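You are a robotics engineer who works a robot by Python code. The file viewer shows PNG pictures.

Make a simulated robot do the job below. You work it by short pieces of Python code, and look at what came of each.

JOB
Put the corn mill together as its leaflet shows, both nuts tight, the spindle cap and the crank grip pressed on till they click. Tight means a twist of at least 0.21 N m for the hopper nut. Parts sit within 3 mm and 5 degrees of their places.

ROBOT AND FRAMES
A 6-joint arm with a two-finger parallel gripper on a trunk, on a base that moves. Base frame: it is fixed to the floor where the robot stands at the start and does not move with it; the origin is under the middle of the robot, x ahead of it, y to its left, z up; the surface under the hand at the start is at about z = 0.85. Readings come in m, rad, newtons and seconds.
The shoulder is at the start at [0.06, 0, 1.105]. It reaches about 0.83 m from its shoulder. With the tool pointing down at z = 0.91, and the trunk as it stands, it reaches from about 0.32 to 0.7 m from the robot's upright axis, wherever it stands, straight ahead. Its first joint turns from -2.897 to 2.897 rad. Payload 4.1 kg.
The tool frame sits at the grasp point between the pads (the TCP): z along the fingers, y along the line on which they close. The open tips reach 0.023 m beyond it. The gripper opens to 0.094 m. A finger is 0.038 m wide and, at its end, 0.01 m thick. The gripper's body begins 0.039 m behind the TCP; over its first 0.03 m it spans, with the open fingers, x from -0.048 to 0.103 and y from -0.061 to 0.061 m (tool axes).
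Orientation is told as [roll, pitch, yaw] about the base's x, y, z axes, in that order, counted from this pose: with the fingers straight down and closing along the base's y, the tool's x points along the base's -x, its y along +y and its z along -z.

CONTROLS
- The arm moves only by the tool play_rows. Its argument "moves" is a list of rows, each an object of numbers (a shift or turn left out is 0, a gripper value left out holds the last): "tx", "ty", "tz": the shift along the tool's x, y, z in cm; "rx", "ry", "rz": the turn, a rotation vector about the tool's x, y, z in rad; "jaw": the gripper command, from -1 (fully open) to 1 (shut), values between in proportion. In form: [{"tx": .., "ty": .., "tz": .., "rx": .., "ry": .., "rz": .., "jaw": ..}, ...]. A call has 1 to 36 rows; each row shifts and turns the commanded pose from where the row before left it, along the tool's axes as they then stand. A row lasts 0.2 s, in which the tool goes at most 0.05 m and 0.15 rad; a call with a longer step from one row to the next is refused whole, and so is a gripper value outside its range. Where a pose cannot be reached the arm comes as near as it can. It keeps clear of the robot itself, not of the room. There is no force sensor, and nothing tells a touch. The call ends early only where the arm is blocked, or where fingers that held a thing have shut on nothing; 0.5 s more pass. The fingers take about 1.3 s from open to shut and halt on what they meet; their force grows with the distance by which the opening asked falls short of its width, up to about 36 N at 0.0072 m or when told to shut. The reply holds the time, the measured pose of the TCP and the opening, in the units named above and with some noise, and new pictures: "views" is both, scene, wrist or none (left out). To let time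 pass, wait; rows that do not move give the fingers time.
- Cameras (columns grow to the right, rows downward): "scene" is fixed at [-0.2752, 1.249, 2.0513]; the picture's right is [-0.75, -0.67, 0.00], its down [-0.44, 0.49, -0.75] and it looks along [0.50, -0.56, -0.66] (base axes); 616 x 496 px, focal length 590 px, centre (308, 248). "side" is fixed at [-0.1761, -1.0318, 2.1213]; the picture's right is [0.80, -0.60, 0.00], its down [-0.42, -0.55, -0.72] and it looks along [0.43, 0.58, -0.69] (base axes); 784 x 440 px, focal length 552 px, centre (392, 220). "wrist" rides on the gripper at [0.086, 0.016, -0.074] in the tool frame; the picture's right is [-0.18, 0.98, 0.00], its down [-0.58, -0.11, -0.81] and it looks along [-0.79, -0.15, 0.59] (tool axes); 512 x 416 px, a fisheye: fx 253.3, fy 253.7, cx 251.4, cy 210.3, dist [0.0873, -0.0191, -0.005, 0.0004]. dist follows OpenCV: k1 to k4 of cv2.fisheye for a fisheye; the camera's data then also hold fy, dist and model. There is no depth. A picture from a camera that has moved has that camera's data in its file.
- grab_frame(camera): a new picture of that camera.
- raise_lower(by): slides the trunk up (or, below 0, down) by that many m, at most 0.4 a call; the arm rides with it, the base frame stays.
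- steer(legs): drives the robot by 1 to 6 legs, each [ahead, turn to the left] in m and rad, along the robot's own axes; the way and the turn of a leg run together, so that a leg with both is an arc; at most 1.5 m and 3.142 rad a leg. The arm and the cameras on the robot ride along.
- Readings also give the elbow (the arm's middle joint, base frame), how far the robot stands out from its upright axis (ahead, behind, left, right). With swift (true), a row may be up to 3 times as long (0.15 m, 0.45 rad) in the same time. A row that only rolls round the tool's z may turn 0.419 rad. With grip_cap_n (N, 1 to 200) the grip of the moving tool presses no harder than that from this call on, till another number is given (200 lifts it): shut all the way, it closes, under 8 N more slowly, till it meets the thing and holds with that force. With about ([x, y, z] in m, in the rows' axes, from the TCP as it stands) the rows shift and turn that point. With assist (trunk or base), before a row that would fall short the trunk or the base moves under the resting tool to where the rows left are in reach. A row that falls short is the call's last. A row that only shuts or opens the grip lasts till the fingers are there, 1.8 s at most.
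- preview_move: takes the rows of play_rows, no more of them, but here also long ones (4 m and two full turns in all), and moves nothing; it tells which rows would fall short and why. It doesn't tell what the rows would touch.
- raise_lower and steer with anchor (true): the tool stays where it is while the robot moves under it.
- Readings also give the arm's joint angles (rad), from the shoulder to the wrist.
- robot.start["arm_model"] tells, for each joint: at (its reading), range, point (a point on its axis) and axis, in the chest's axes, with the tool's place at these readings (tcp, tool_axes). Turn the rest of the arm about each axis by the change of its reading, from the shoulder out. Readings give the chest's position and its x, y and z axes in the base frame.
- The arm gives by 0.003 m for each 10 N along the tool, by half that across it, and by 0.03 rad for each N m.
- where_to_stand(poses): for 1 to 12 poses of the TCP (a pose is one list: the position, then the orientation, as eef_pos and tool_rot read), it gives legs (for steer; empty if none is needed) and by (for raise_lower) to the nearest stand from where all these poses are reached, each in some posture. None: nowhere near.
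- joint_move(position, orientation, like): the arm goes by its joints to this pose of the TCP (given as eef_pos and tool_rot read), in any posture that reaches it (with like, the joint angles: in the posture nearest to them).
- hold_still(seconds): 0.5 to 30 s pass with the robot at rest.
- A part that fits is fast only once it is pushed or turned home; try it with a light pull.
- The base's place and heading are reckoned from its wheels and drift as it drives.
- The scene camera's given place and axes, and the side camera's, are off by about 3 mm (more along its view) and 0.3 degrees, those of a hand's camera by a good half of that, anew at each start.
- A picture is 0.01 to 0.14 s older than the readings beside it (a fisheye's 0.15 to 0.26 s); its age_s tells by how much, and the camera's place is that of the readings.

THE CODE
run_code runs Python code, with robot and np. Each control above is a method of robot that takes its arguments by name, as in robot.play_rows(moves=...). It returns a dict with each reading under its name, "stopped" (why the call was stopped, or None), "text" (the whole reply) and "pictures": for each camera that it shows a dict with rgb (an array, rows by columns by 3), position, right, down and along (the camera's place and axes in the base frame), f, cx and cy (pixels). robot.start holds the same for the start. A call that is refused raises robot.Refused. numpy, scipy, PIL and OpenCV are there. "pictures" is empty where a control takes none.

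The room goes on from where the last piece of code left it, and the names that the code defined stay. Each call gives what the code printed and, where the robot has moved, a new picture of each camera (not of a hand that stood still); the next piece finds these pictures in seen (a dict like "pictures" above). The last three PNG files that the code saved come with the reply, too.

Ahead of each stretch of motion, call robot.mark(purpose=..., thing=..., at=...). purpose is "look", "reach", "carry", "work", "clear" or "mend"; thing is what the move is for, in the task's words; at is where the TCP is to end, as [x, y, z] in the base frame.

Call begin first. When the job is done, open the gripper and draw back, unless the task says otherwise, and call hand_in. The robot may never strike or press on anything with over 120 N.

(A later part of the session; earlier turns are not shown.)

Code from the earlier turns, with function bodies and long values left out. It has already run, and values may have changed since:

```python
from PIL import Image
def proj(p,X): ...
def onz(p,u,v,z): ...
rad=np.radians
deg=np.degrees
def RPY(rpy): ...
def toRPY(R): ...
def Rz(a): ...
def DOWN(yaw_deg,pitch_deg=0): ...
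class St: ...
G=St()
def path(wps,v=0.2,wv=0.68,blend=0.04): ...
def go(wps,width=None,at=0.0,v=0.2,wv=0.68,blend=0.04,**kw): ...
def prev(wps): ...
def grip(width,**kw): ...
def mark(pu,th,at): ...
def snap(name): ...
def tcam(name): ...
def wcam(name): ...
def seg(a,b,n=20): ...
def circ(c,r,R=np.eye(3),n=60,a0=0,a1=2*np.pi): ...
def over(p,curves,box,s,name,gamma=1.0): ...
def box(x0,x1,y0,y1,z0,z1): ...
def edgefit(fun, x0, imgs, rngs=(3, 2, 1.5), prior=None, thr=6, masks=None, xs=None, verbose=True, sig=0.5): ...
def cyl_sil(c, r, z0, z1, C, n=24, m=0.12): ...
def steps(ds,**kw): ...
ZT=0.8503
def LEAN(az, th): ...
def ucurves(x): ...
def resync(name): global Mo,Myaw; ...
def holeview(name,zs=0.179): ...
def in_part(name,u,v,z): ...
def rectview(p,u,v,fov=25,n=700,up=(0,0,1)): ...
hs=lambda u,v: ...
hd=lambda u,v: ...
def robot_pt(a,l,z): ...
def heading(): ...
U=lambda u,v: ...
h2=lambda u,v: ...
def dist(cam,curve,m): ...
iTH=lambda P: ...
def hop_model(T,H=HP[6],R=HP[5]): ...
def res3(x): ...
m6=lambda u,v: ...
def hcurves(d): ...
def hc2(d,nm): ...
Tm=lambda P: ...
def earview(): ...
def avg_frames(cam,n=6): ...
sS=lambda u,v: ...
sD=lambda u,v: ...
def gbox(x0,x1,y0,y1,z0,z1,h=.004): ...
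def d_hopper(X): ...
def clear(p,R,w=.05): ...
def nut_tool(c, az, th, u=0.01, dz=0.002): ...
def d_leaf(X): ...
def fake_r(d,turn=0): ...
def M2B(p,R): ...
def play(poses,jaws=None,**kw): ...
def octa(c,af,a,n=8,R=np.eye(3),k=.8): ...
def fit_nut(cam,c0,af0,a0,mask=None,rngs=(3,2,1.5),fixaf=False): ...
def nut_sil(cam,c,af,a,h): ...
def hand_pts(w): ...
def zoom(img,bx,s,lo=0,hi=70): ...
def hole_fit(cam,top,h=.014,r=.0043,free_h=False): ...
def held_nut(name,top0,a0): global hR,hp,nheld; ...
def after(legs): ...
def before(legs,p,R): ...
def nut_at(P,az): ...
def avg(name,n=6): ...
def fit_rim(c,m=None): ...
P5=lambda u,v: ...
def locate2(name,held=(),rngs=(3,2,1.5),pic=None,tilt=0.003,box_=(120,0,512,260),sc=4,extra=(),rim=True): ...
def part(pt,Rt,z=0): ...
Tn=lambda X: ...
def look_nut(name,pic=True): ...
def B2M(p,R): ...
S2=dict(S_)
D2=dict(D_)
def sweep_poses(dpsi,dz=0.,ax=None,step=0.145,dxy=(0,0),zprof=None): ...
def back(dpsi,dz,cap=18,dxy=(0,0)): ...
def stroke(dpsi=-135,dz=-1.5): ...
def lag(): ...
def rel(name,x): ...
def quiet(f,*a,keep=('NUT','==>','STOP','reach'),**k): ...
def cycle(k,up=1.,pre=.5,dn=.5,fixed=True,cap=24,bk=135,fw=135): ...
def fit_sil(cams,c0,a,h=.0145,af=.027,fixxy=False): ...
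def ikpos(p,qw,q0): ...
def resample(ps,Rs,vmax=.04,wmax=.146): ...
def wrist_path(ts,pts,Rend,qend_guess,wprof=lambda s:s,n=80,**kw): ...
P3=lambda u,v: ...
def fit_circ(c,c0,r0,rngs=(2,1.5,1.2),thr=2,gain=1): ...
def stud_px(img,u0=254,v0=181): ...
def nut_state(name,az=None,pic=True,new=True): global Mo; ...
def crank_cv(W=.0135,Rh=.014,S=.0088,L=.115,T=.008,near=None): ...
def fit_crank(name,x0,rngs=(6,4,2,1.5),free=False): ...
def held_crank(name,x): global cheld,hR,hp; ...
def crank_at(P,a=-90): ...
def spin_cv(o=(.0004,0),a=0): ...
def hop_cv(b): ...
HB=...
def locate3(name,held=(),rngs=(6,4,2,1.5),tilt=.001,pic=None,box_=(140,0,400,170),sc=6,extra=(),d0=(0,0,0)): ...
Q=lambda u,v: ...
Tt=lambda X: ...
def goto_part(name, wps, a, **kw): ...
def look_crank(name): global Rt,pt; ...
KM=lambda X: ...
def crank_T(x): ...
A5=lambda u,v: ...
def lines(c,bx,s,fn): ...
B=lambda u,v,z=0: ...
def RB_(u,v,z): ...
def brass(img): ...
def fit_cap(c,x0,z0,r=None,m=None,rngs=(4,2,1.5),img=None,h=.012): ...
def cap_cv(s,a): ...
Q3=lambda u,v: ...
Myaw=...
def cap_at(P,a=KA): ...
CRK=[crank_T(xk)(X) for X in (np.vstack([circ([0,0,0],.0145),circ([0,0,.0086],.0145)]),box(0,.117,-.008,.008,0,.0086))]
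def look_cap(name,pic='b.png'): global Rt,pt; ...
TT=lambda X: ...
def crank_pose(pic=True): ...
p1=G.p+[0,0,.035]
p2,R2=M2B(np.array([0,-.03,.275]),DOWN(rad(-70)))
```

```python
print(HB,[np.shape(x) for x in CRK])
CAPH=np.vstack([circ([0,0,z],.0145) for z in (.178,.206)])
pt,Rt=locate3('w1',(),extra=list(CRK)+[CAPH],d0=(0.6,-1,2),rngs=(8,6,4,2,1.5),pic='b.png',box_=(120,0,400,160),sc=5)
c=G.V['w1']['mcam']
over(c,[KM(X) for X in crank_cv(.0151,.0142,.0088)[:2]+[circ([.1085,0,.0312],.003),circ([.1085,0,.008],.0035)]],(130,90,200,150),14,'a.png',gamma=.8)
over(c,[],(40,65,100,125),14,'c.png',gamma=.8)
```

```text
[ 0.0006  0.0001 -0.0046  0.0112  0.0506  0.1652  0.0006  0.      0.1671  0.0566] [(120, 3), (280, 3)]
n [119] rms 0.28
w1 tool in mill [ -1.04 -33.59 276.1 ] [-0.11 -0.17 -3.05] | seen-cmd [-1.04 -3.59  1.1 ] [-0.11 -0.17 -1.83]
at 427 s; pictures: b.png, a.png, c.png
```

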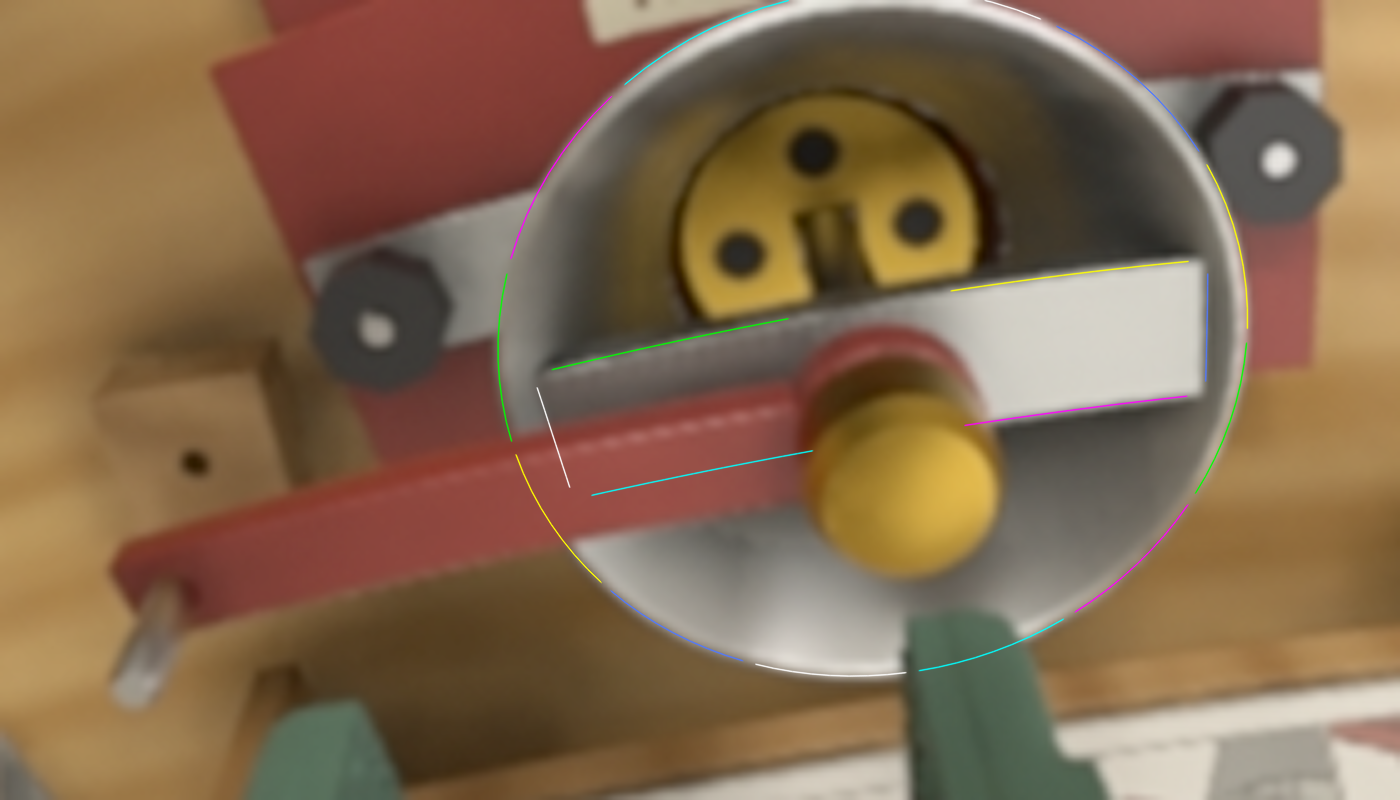

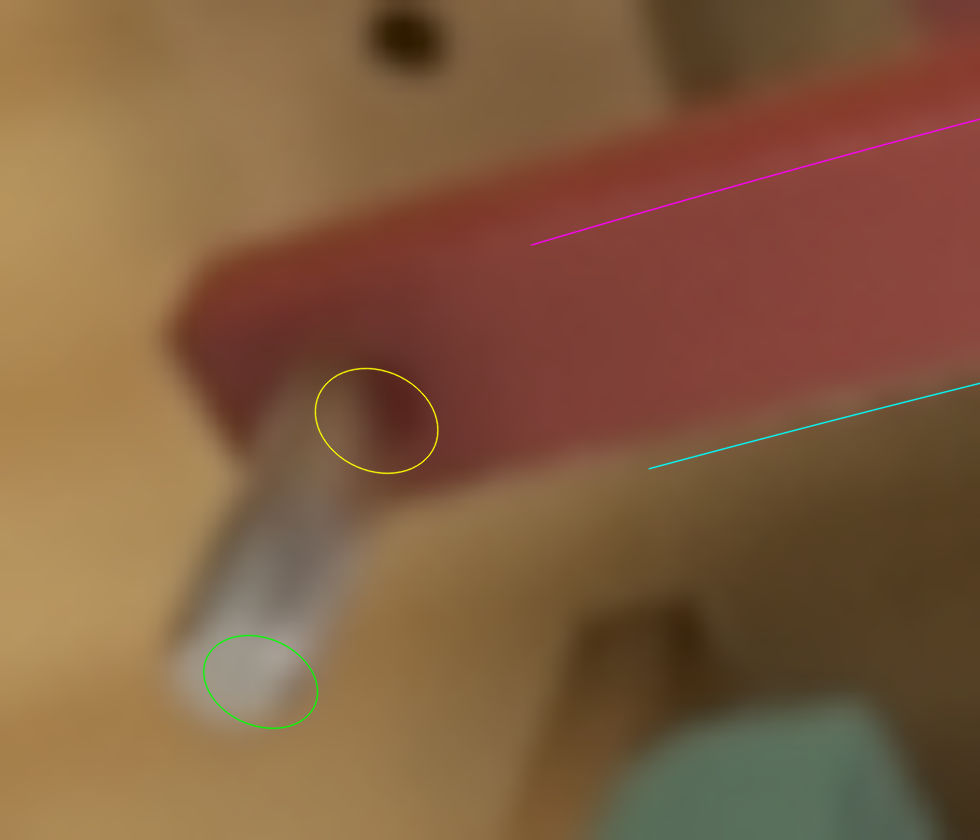

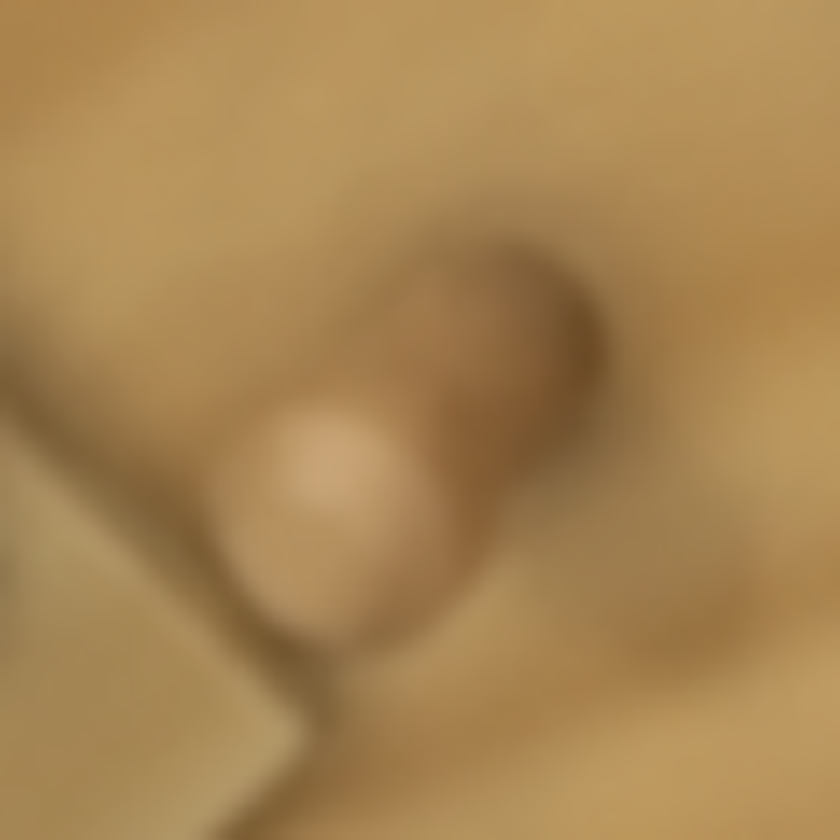

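```python
CRK2=list(CRK)+[CAPH,box(-.011,.011,-.122,-.01,.176,.189),box(-.006,.006,-.118,-.104,.186,.213)]
pt,Rt=locate2('w1',(),rngs=(8,6,4,2,1.5),extra=CRK2,pic='b.png',box_=(120,0,400,160),sc=5)
c=G.V['w1']['mcam']; cw=wcam('w1')
print('grip foot',onz(c,40+490/14,65+345/14,0),onz(cw,40+490/14,65+345/14,ZT-.001))
for z in (.035,.04,.045,.05): print(z,onz(c,40+350/14,65+520/14,z))
print('pin foot',onz(c,130+320/14,90+405/14,.186),'top',onz(c,130+230/14,90+680/14,.2095))
u=proj(D2,np.array([[-.006,-.321,.02]]))[0]; print(u)
over(D2,[circ([-.006,-.321,0],.012),circ([-.006,-.321,.04],.016)],(370,205,410,245),20,'a.png')
u=proj(S2,np.array([[-.006,-.321,.02]]))[0]; print(u)
over(S2,[circ([-.006,-.321,0],.012),circ([-.006,-.321,.04],.016)],(350,200,390,240),20,'c.png')
```

```text
n [46] rms 0.2
w1 tool in mill [ -1.44 -32.84 273.87] [-0.06 -0.23 -2.31] | seen-cmd [-1.44 -2.84 -1.13] [-0.07 -0.23 -1.08]
grip foot [-0.002 -0.321  0.   ] [ 0.6048 -0.0228  0.8493]
0.035 [-0.0003 -0.3211  0.035 ]
0.04 [-0.0017 -0.3161  0.04  ]
0.045 [-0.0031 -0.3112  0.045 ]
0.05 [-0.0045 -0.3063  0.05  ]
pin foot [-0.0023 -0.1097  0.186 ] top [-0.0013 -0.1083  0.2095]
[389.9378 225.1684]
[370.1301 220.1363]
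at 427 s; pictures: b.png, a.png, c.png
```

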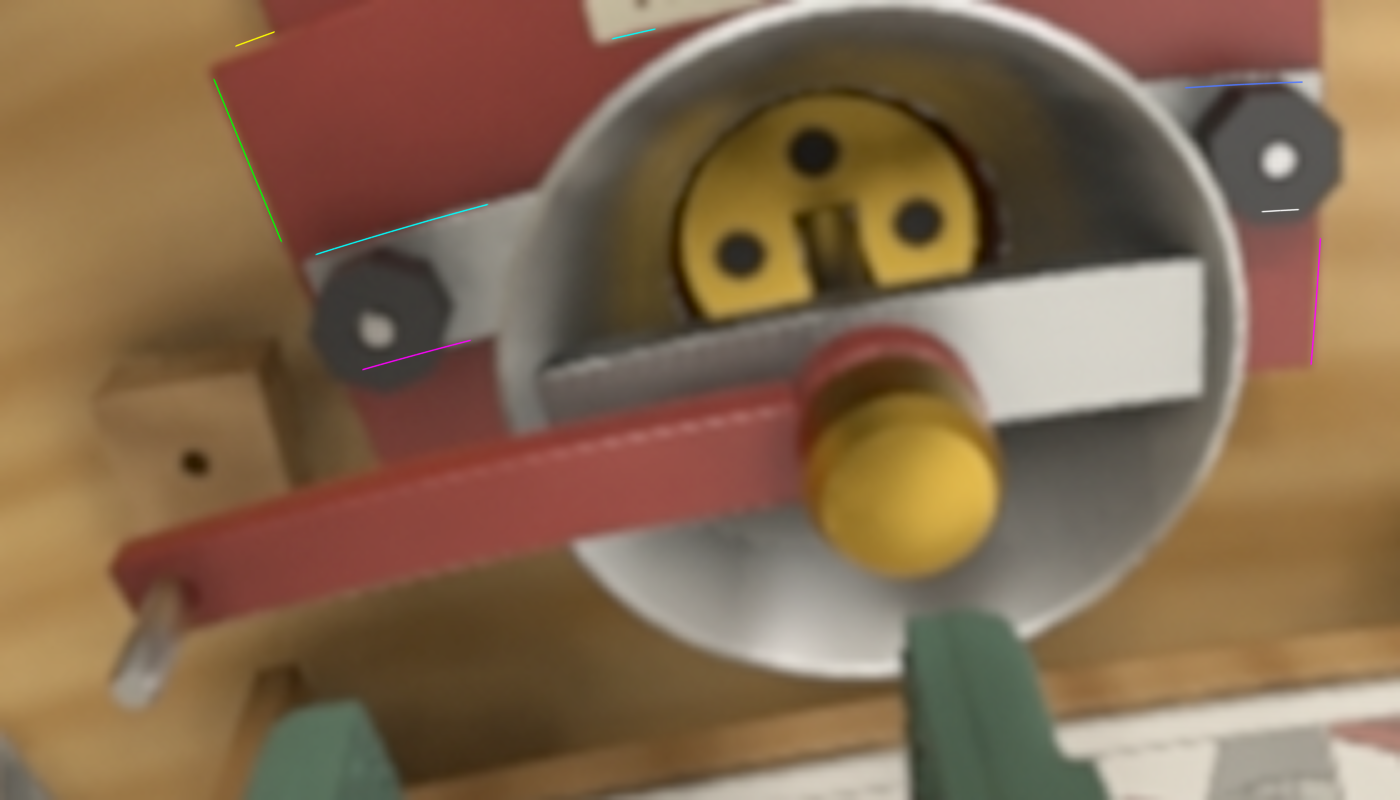

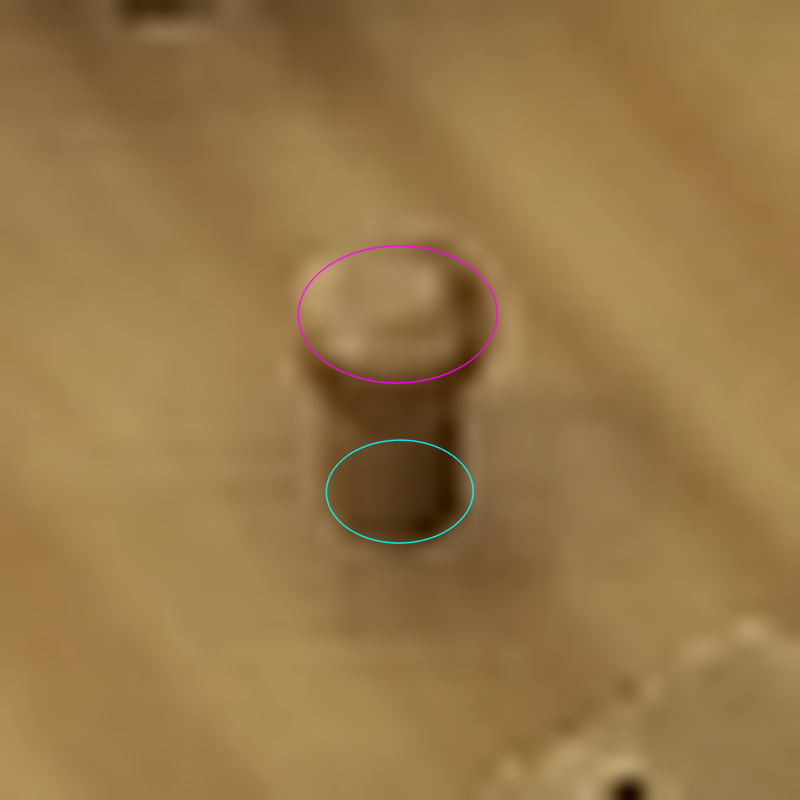

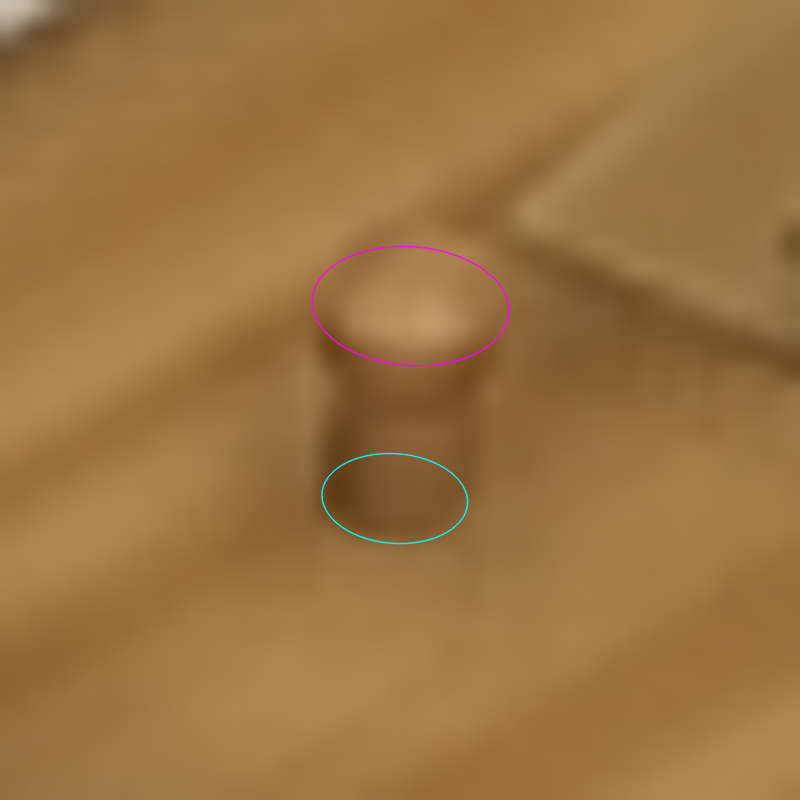

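```python
Wg=np.array([.600,-.022,ZT-.001]); Rg=DOWN(-6)
wps=[(np.array([.611,.10,ZT+.27]),Rg,.2),(Wg+[0,0,.17],Rg,.2),(Wg+[0,0,.095],Rg,.15)]
print(prev(wps))
mark('reach','crank grip',Wg+[0,0,.04])
go(wps,width=.056,blend=.05)
snap('w2'); avg('w2',6)
cw=wcam('w2'); u=proj(cw,Wg[None]+[0,0,.025])[0].astype(int); print(u)
bx=(u[0]-45,max(u[1]-50,0),u[0]+45,u[1]+50); print(bx)
over(cw,[circ(Wg,.012),circ(Wg+[0,0,.036],.015)],bx,10,'a.png')
```

```text
every row is in reach
None
t 430.0 pos [ 0.5993 -0.0214  0.9458] rpy [-0.17  0.11 -6.02] w 0.0562 | err mm [-0.7  0.6  1.5] deg [-0.16  0.13 -0.02] | fk-meas [-0.2 -0.9  1.9]
   q [89.7 52.7  0.  77.9 -0.3 49.4 -9.4] base [0.0559, 0.0673, 1.293] trunk [-0.585, 0.005]  
w2 cam in tool [ 0.0864  0.0164 -0.0756] [-38.92 -46.88  92.21]
[251 109]
(np.int64(206), np.int64(59), np.int64(296), np.int64(159))
at 430 s; pictures: scene, wrist, side, a.png
```

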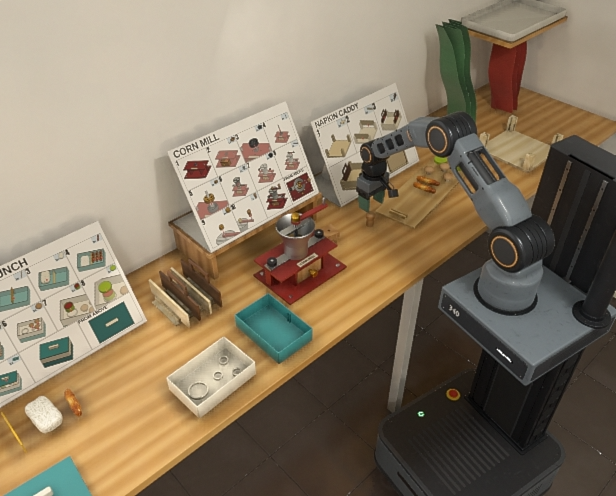

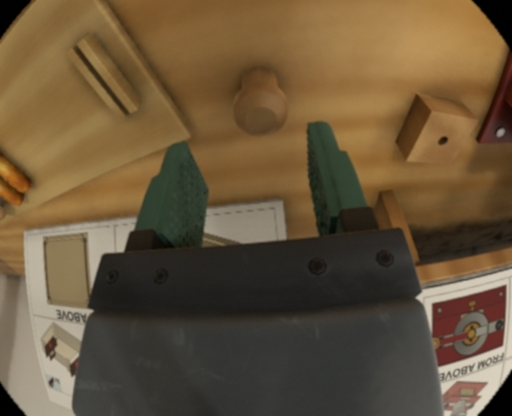

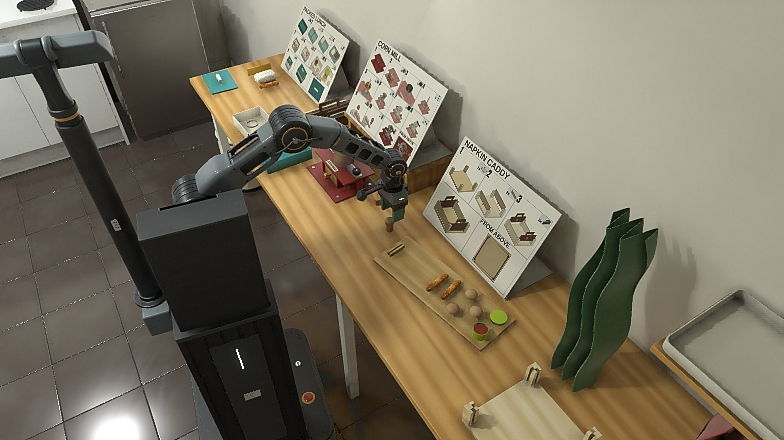

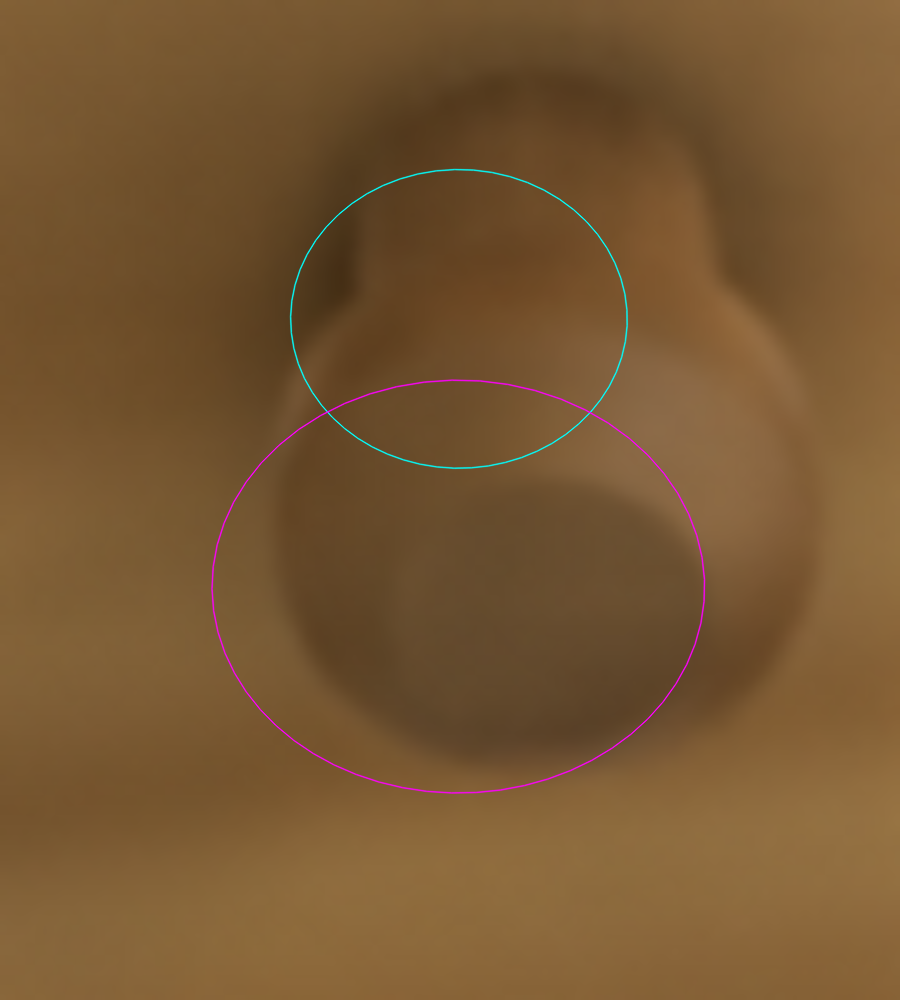

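```python
avg('w2',16); cw=wcam('w2')
img=cw['rgb'].astype(float)
a=img[59:145,222:300]; lo=a.reshape(-1,3).min(0); hi=a.reshape(-1,3).max(0)
Image.fromarray(zoom((img-lo)/(hi-lo)*255,(222,59,300,145),11,0,255)).save('b.png')
def px(u,v): return 206+u/10,59+v/10
zt=ZT-.001
print('near foot',onz(cw,*px(530,80),zt)-Wg)
for z in (.03,.034,.038,.042): 
    A=onz(cw,*px(275,510),zt+z); B=onz(cw,*px(822,510),zt+z); print('bulb',z,(A+B)/2-Wg,np.linalg.norm(A-B))
for z in (.044,.048,.052,.056): 
    A=onz(cw,*px(395,610),zt+z); B=onz(cw,*px(712,610),zt+z); print('top',z,(A+B)/2-Wg,np.linalg.norm(A-B))
A=onz(cw,*px(362,220),zt+.001); B=onz(cw,*px(708,220),zt+.001); print('shaft',(A+B)/2-Wg,np.linalg.norm(A-B))
```

```text
near foot [-0.0165  0.0099  0.    ]
bulb 0.03 [-0.0011  0.0062  0.03  ] 0.033943049384971336
bulb 0.034 [-0.0035  0.0067  0.034 ] 0.03296713820573429
bulb 0.038 [-0.0059  0.0073  0.038 ] 0.03199122702649726
bulb 0.042 [-0.0083  0.0078  0.042 ] 0.031015315847260232
top 0.044 [-0.0028  0.0066  0.044 ] 0.018230955980838487
top 0.048 [-0.0054  0.0072  0.048 ] 0.01764814129919815
top 0.052 [-0.008   0.0077  0.052 ] 0.017065326617557757
top 0.056 [-0.0105  0.0083  0.056 ] 0.01648251193591736
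shaft [-0.0069  0.0075  0.001 ] 0.02385616316625047
at 430 s; pictures: b.png
```

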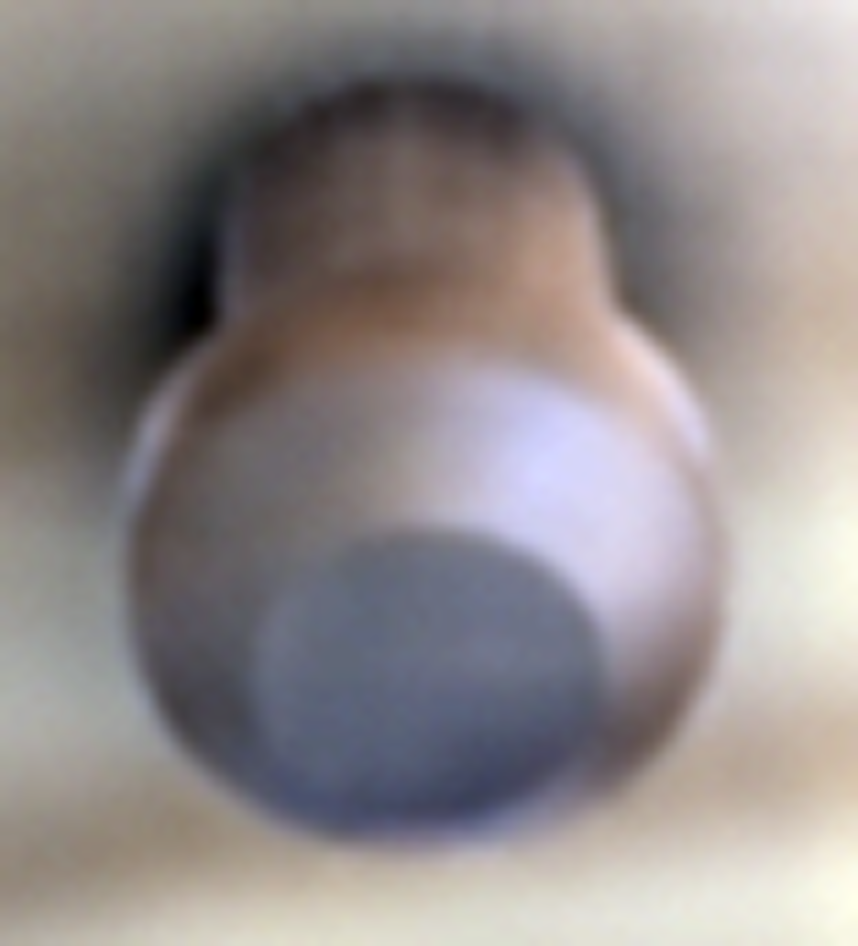

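```python
Wg2=Wg+[-.0048,.0072,0]
mark('reach','crank grip',Wg2+[0,0,.040])
go([(Wg2+[0,0,.072],Rg,.1),(Wg2+[0,0,.040],Rg,.07)],blend=.02)
snap('w3'); avg('w3',12)
ct=tcam('w3'); u=proj(ct,np.array([[0,0,.016]]))[0].astype(int); bx=(u[0]-55,u[1]-60,u[0]+55,u[1]+60); print(bx)
over(ct,[circ([0,0,.040],.012),circ([0,0,.004],.016),circ([0,0,-.007],.0088)],bx,8,'a.png',gamma=.8)
```

```text
t 431.4 pos [ 0.595  -0.0151  0.8923] rpy [-0.17  0.11 -6.02] w 0.0562 | err mm [-0.2 -0.3  3. ] deg [-0.16  0.13 -0.02] | fk-meas [-0.2  1.2  0.4]
   q [89.  58.4  0.  78.1 -0.4 43.5 -8.7] base [0.0559, 0.0673, 1.293] trunk [-0.585, 0.005]  
w3 cam in tool [ 0.0871  0.0176 -0.0738] [-38.77 -46.91  92.21]
(np.int64(196), np.int64(107), np.int64(306), np.int64(227))
at 431 s; pictures: scene, wrist, side, a.png
```

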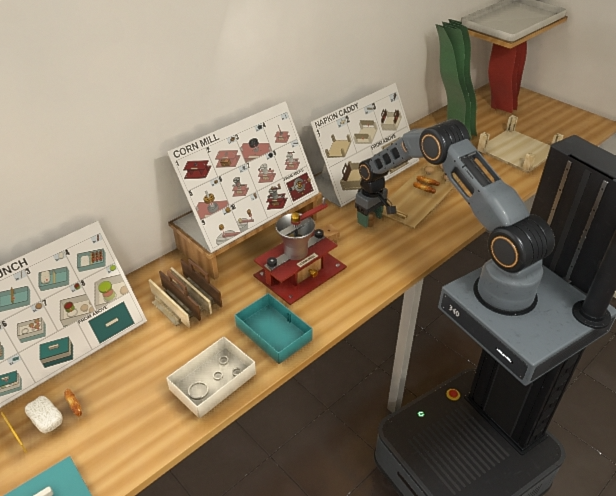

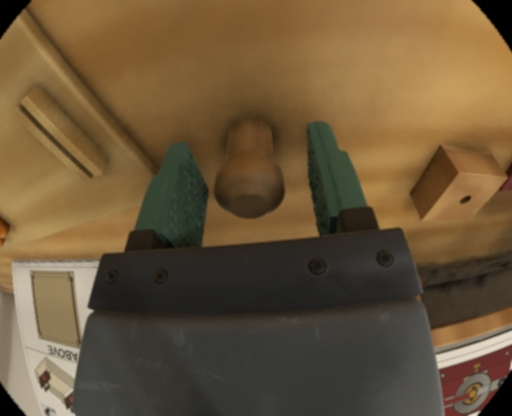

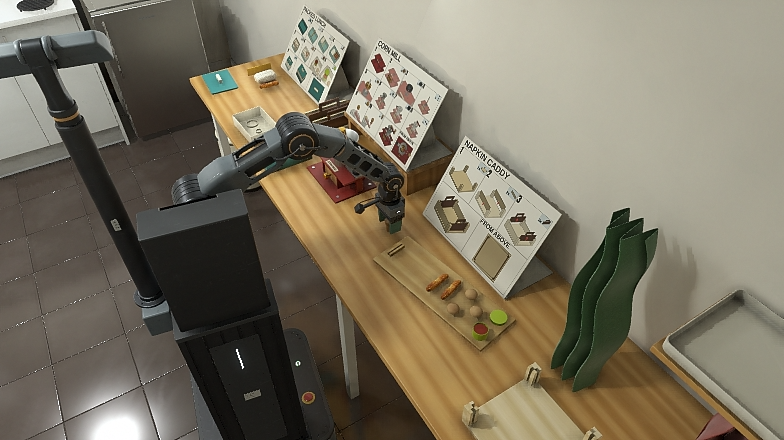

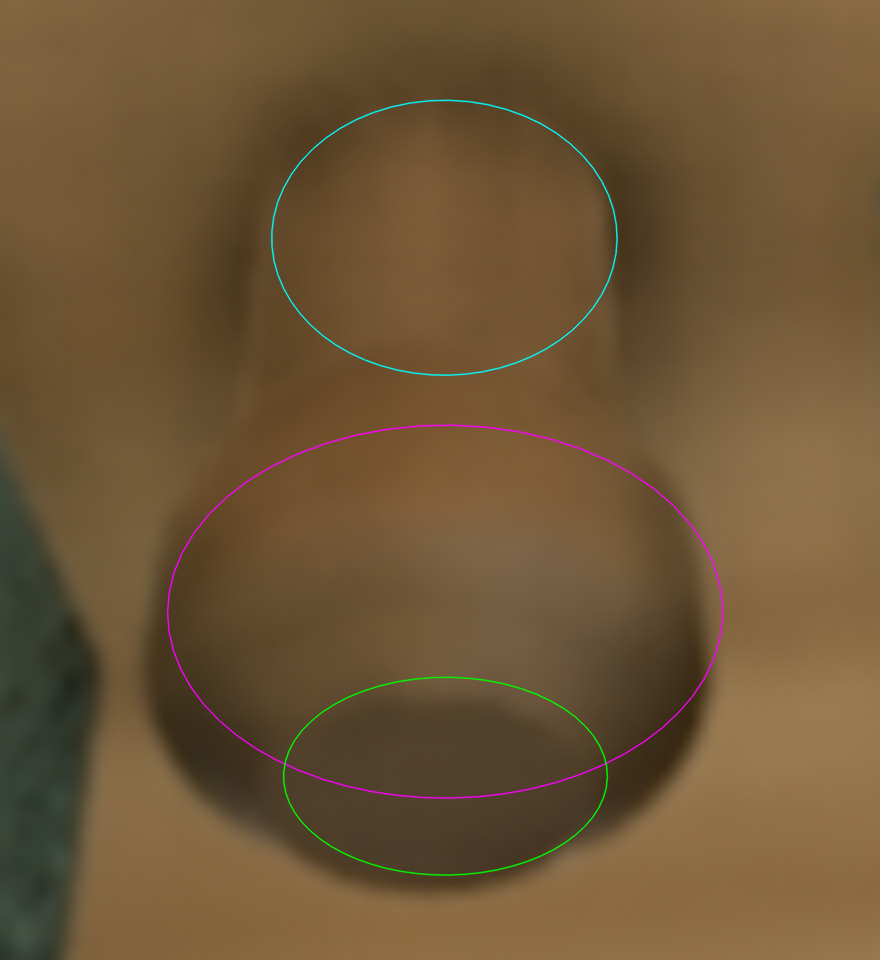

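```python
grip(0)
snap('w4'); avg('w4',16)
ct=tcam('w4')
over(ct,[circ([0,0,.040],.012),circ([0,0,.004],.016),circ([0,0,-.007],.0088)],bx,8,'a.png',gamma=.8)
img=ct['rgb'].astype(float); a=img[110:222,220:284]; lo=a.reshape(-1,3).min(0); hi=a.reshape(-1,3).max(0)
Image.fromarray(zoom((img-lo)/(hi-lo)*255,bx,8,0,255)).save('b.png')
```

```text
t 432.5 pos [ 0.5951 -0.0151  0.892 ] rpy [-0.17  0.11 -6.02] w 0.0302 | err mm [-0.1 -0.3  2.7] deg [-0.16  0.13 -0.02] | fk-meas [0.  1.3 0.1]
   q [89.  58.5  0.  78.  -0.3 43.5 -8.7] base [0.0559, 0.0673, 1.293] trunk [-0.585, 0.005]  
w4 cam in tool [ 0.0872  0.0176 -0.0738] [-38.78 -46.88  92.21]
at 433 s; pictures: scene, wrist, side, a.png, b.png
```

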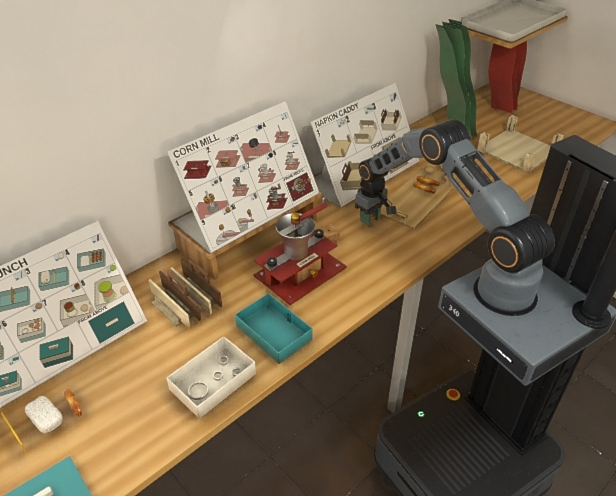

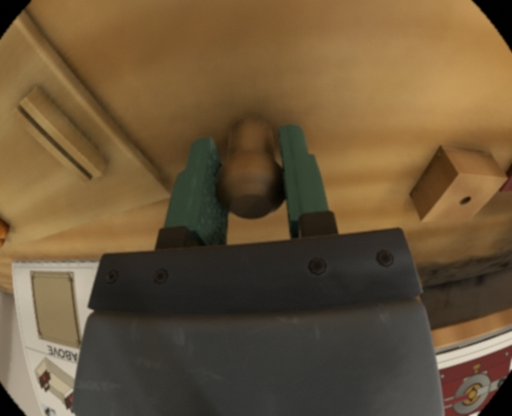

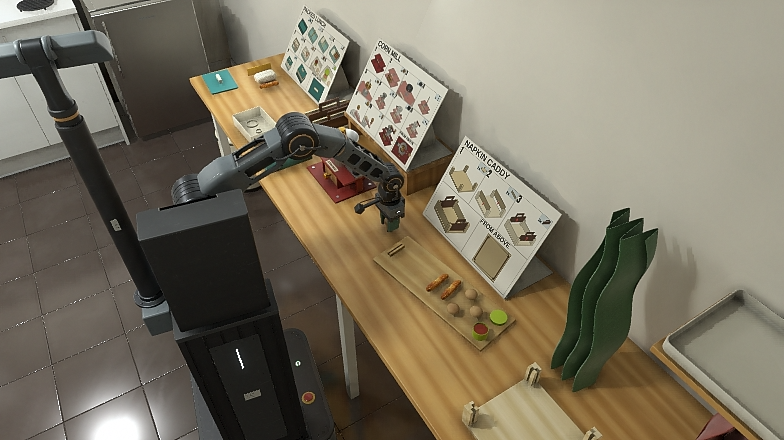

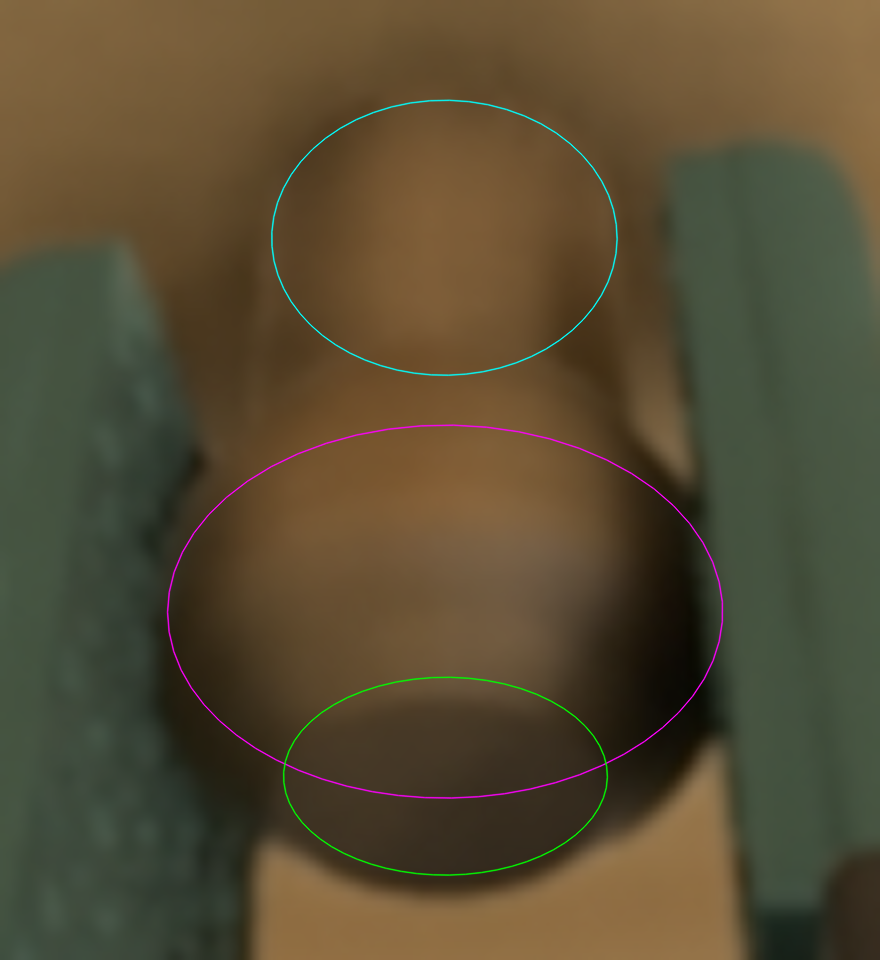

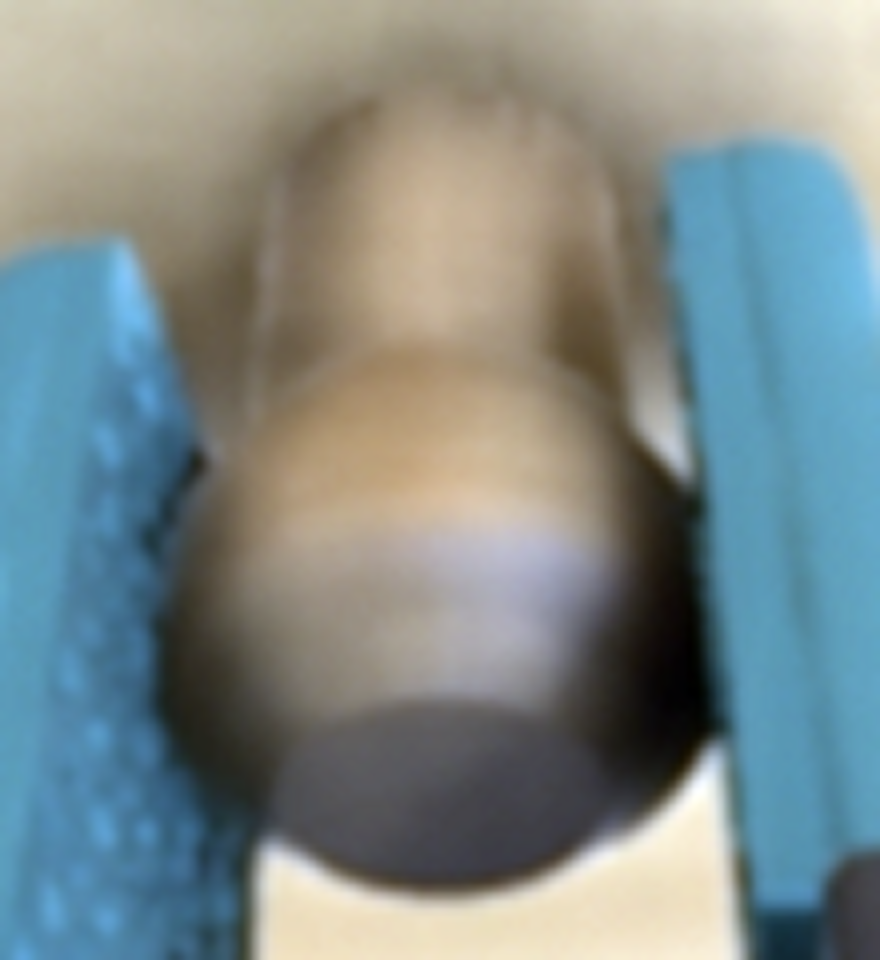

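```python
def stretch(name,bx_):
    img=G.V[name]['rgb'].astype(float); a=img[bx_[1]:bx_[3],bx_[0]:bx_[2]].reshape(-1,3); lo,hi=a.min(0),a.max(0); return np.clip((img-lo)/(hi-lo)*255,0,255)
c2=wcam('w2'); c3=wcam('w3'); I2=stretch('w2',(222,59,300,145)); I3=stretch('w3',(220,110,284,222)); I4=stretch('w4',(220,110,284,222))
def topc(x): return [circ(x[:3],x[3],a0=np.pi-1.3,a1=np.pi+1.1,n=24),circ(x[:3],x[3],a0=-.9,a1=.5,n=16)]
x0=np.r_[Wg2+[0,-.0005,.048],.0088]
x=edgefit(lambda x:[[proj(c_,X) for X in topc(x)] for c_ in (c2,c3)],x0,[I2,I3],rngs=(3,2,1.5),thr=4)
print((x[:3]-Wg2)*1e3,x[3]*1e3,G.sd*1e3)
R3=RPY(G.V['w3']['r']['tool_rot']); top_t=R3.T@(x[:3]-G.V['w3']['cmd'][0]); print('top in tool',top_t*1e3)
# foot
def foot(x): return [circ(x[:3],x[3],a0=np.pi-1.6,a1=np.pi+1.1,n=30)]+cyl_sil(x[:2],x[3],x[2],x[2]+.016,c3['position'])[2:]
xf=edgefit(lambda x:[[proj(c_,X) for X in foot(x)] for c_ in (c2,c3)],np.r_[Wg2+[0,-.0005,0],.012],[I2,I3],rngs=(3,2,1.5),thr=3)
print((xf[:3]-Wg2)*1e3,xf[3]*1e3,G.sd*1e3); print('foot in tool',R3.T@(xf[:3]-G.V['w3']['cmd'][0])*1e3)
over(dict(c2,rgb=I2),topc(x)+foot(xf),(222,59,300,145),10,'a.png'); over(dict(c3,rgb=I3),topc(x)+foot(xf),bx,8,'b.png')
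```

```text
n [33, 40] rms 0.33
[-0.1692 -0.8701 48.1927] 8.953696474033517 [0.1767 0.0886 0.1529 0.0504]
top in tool [ 0.0935 -0.9076 -8.1899]
n [39, 35] rms 0.36
[-3.7493  0.3394  6.1773] 11.708702909021538 [0.2716 0.0877 0.4384 0.079 ]
foot in tool [ 3.6965  0.046  33.8302]
at 433 s; pictures: a.png, b.png
```

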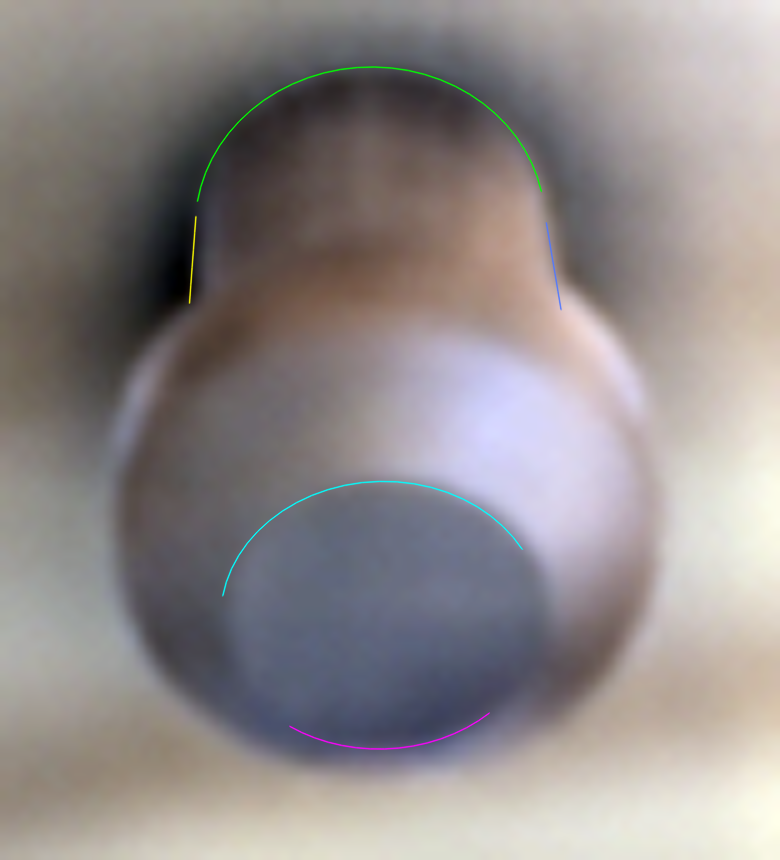

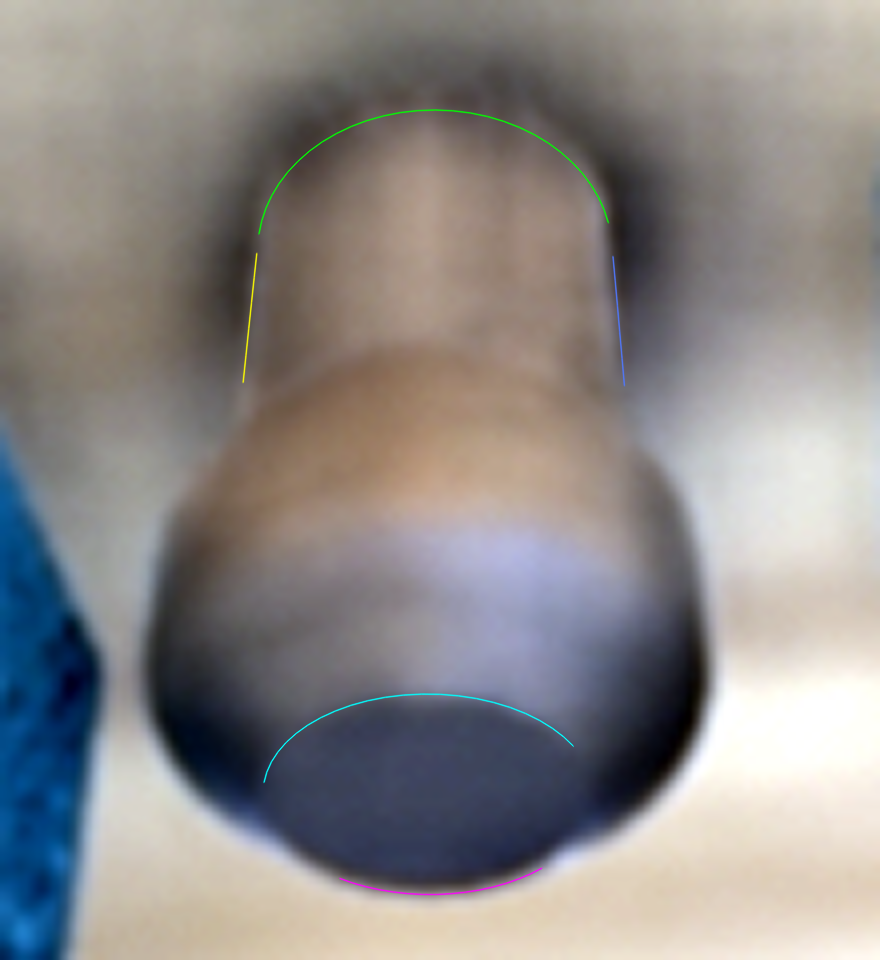

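```python
ph,_=M2B(np.array([0,-.1065,.277]),np.eye(3)); Rg=DOWN(-6)
wps=[(Wg2+[0,0,.10],Rg,.12),(Wg2+[.003,.03,.23],Rg,.2),(ph+[-.005,-.05,.008],Rg,.2),(ph,Rg,.12)]
prev(wps)
mark('carry','crank grip',ph-[0,0,.05])
po=path(wps,.2,.68,.05); play(po+[po[-1]])
snap('w5'); avg('w5',16)
gheld=[np.vstack([circ([0,0,.040],.0125),circ([0,0,.02],.0125),circ([0,0,.008],.0165),circ([0,0,-.003],.0165),circ([0,0,-.0085],.01)])]
pt,Rt=locate3('w5',gheld,extra=CRK2,d0=(-1,-3,1),rngs=(6,4,2,1.5),pic='b.png',box_=(220,0,500,160),sc=5)
ct=tcam('w5'); bx=(196,70,306,227)
over(ct,[circ([0,0,.040],.012),circ([0,0,-.0082],.009),seg([0,0,.04],[0,0,.1],20)],bx,7,'a.png',gamma=.8)
```

```text
every row is in reach
t 435.6 pos [0.6202 0.1924 1.1291] rpy [-0.29  0.11 -6.02] w 0.0302 | err mm [-0.7  1.6  1. ] deg [-0.27  0.14 -0.02] | fk-meas [ 0.1 -0.3  1.1]
   q [67.2 38.6  0.  69.5 -0.3 72.  13. ] base [0.0559, 0.0673, 1.293] trunk [-0.585, 0.005]  
w5 cam in tool [ 0.0874  0.0156 -0.074 ] [-38.89 -46.75  92.34]
n [109] rms 0.27
w5 tool in mill [  -0.94 -112.54  280.23] [-0.26  0.16 -0.1 ] | seen-cmd [-0.94 -6.04  3.23] [-0.26  0.16  0.14]
at 436 s; pictures: scene, wrist, side, b.png, a.png
```

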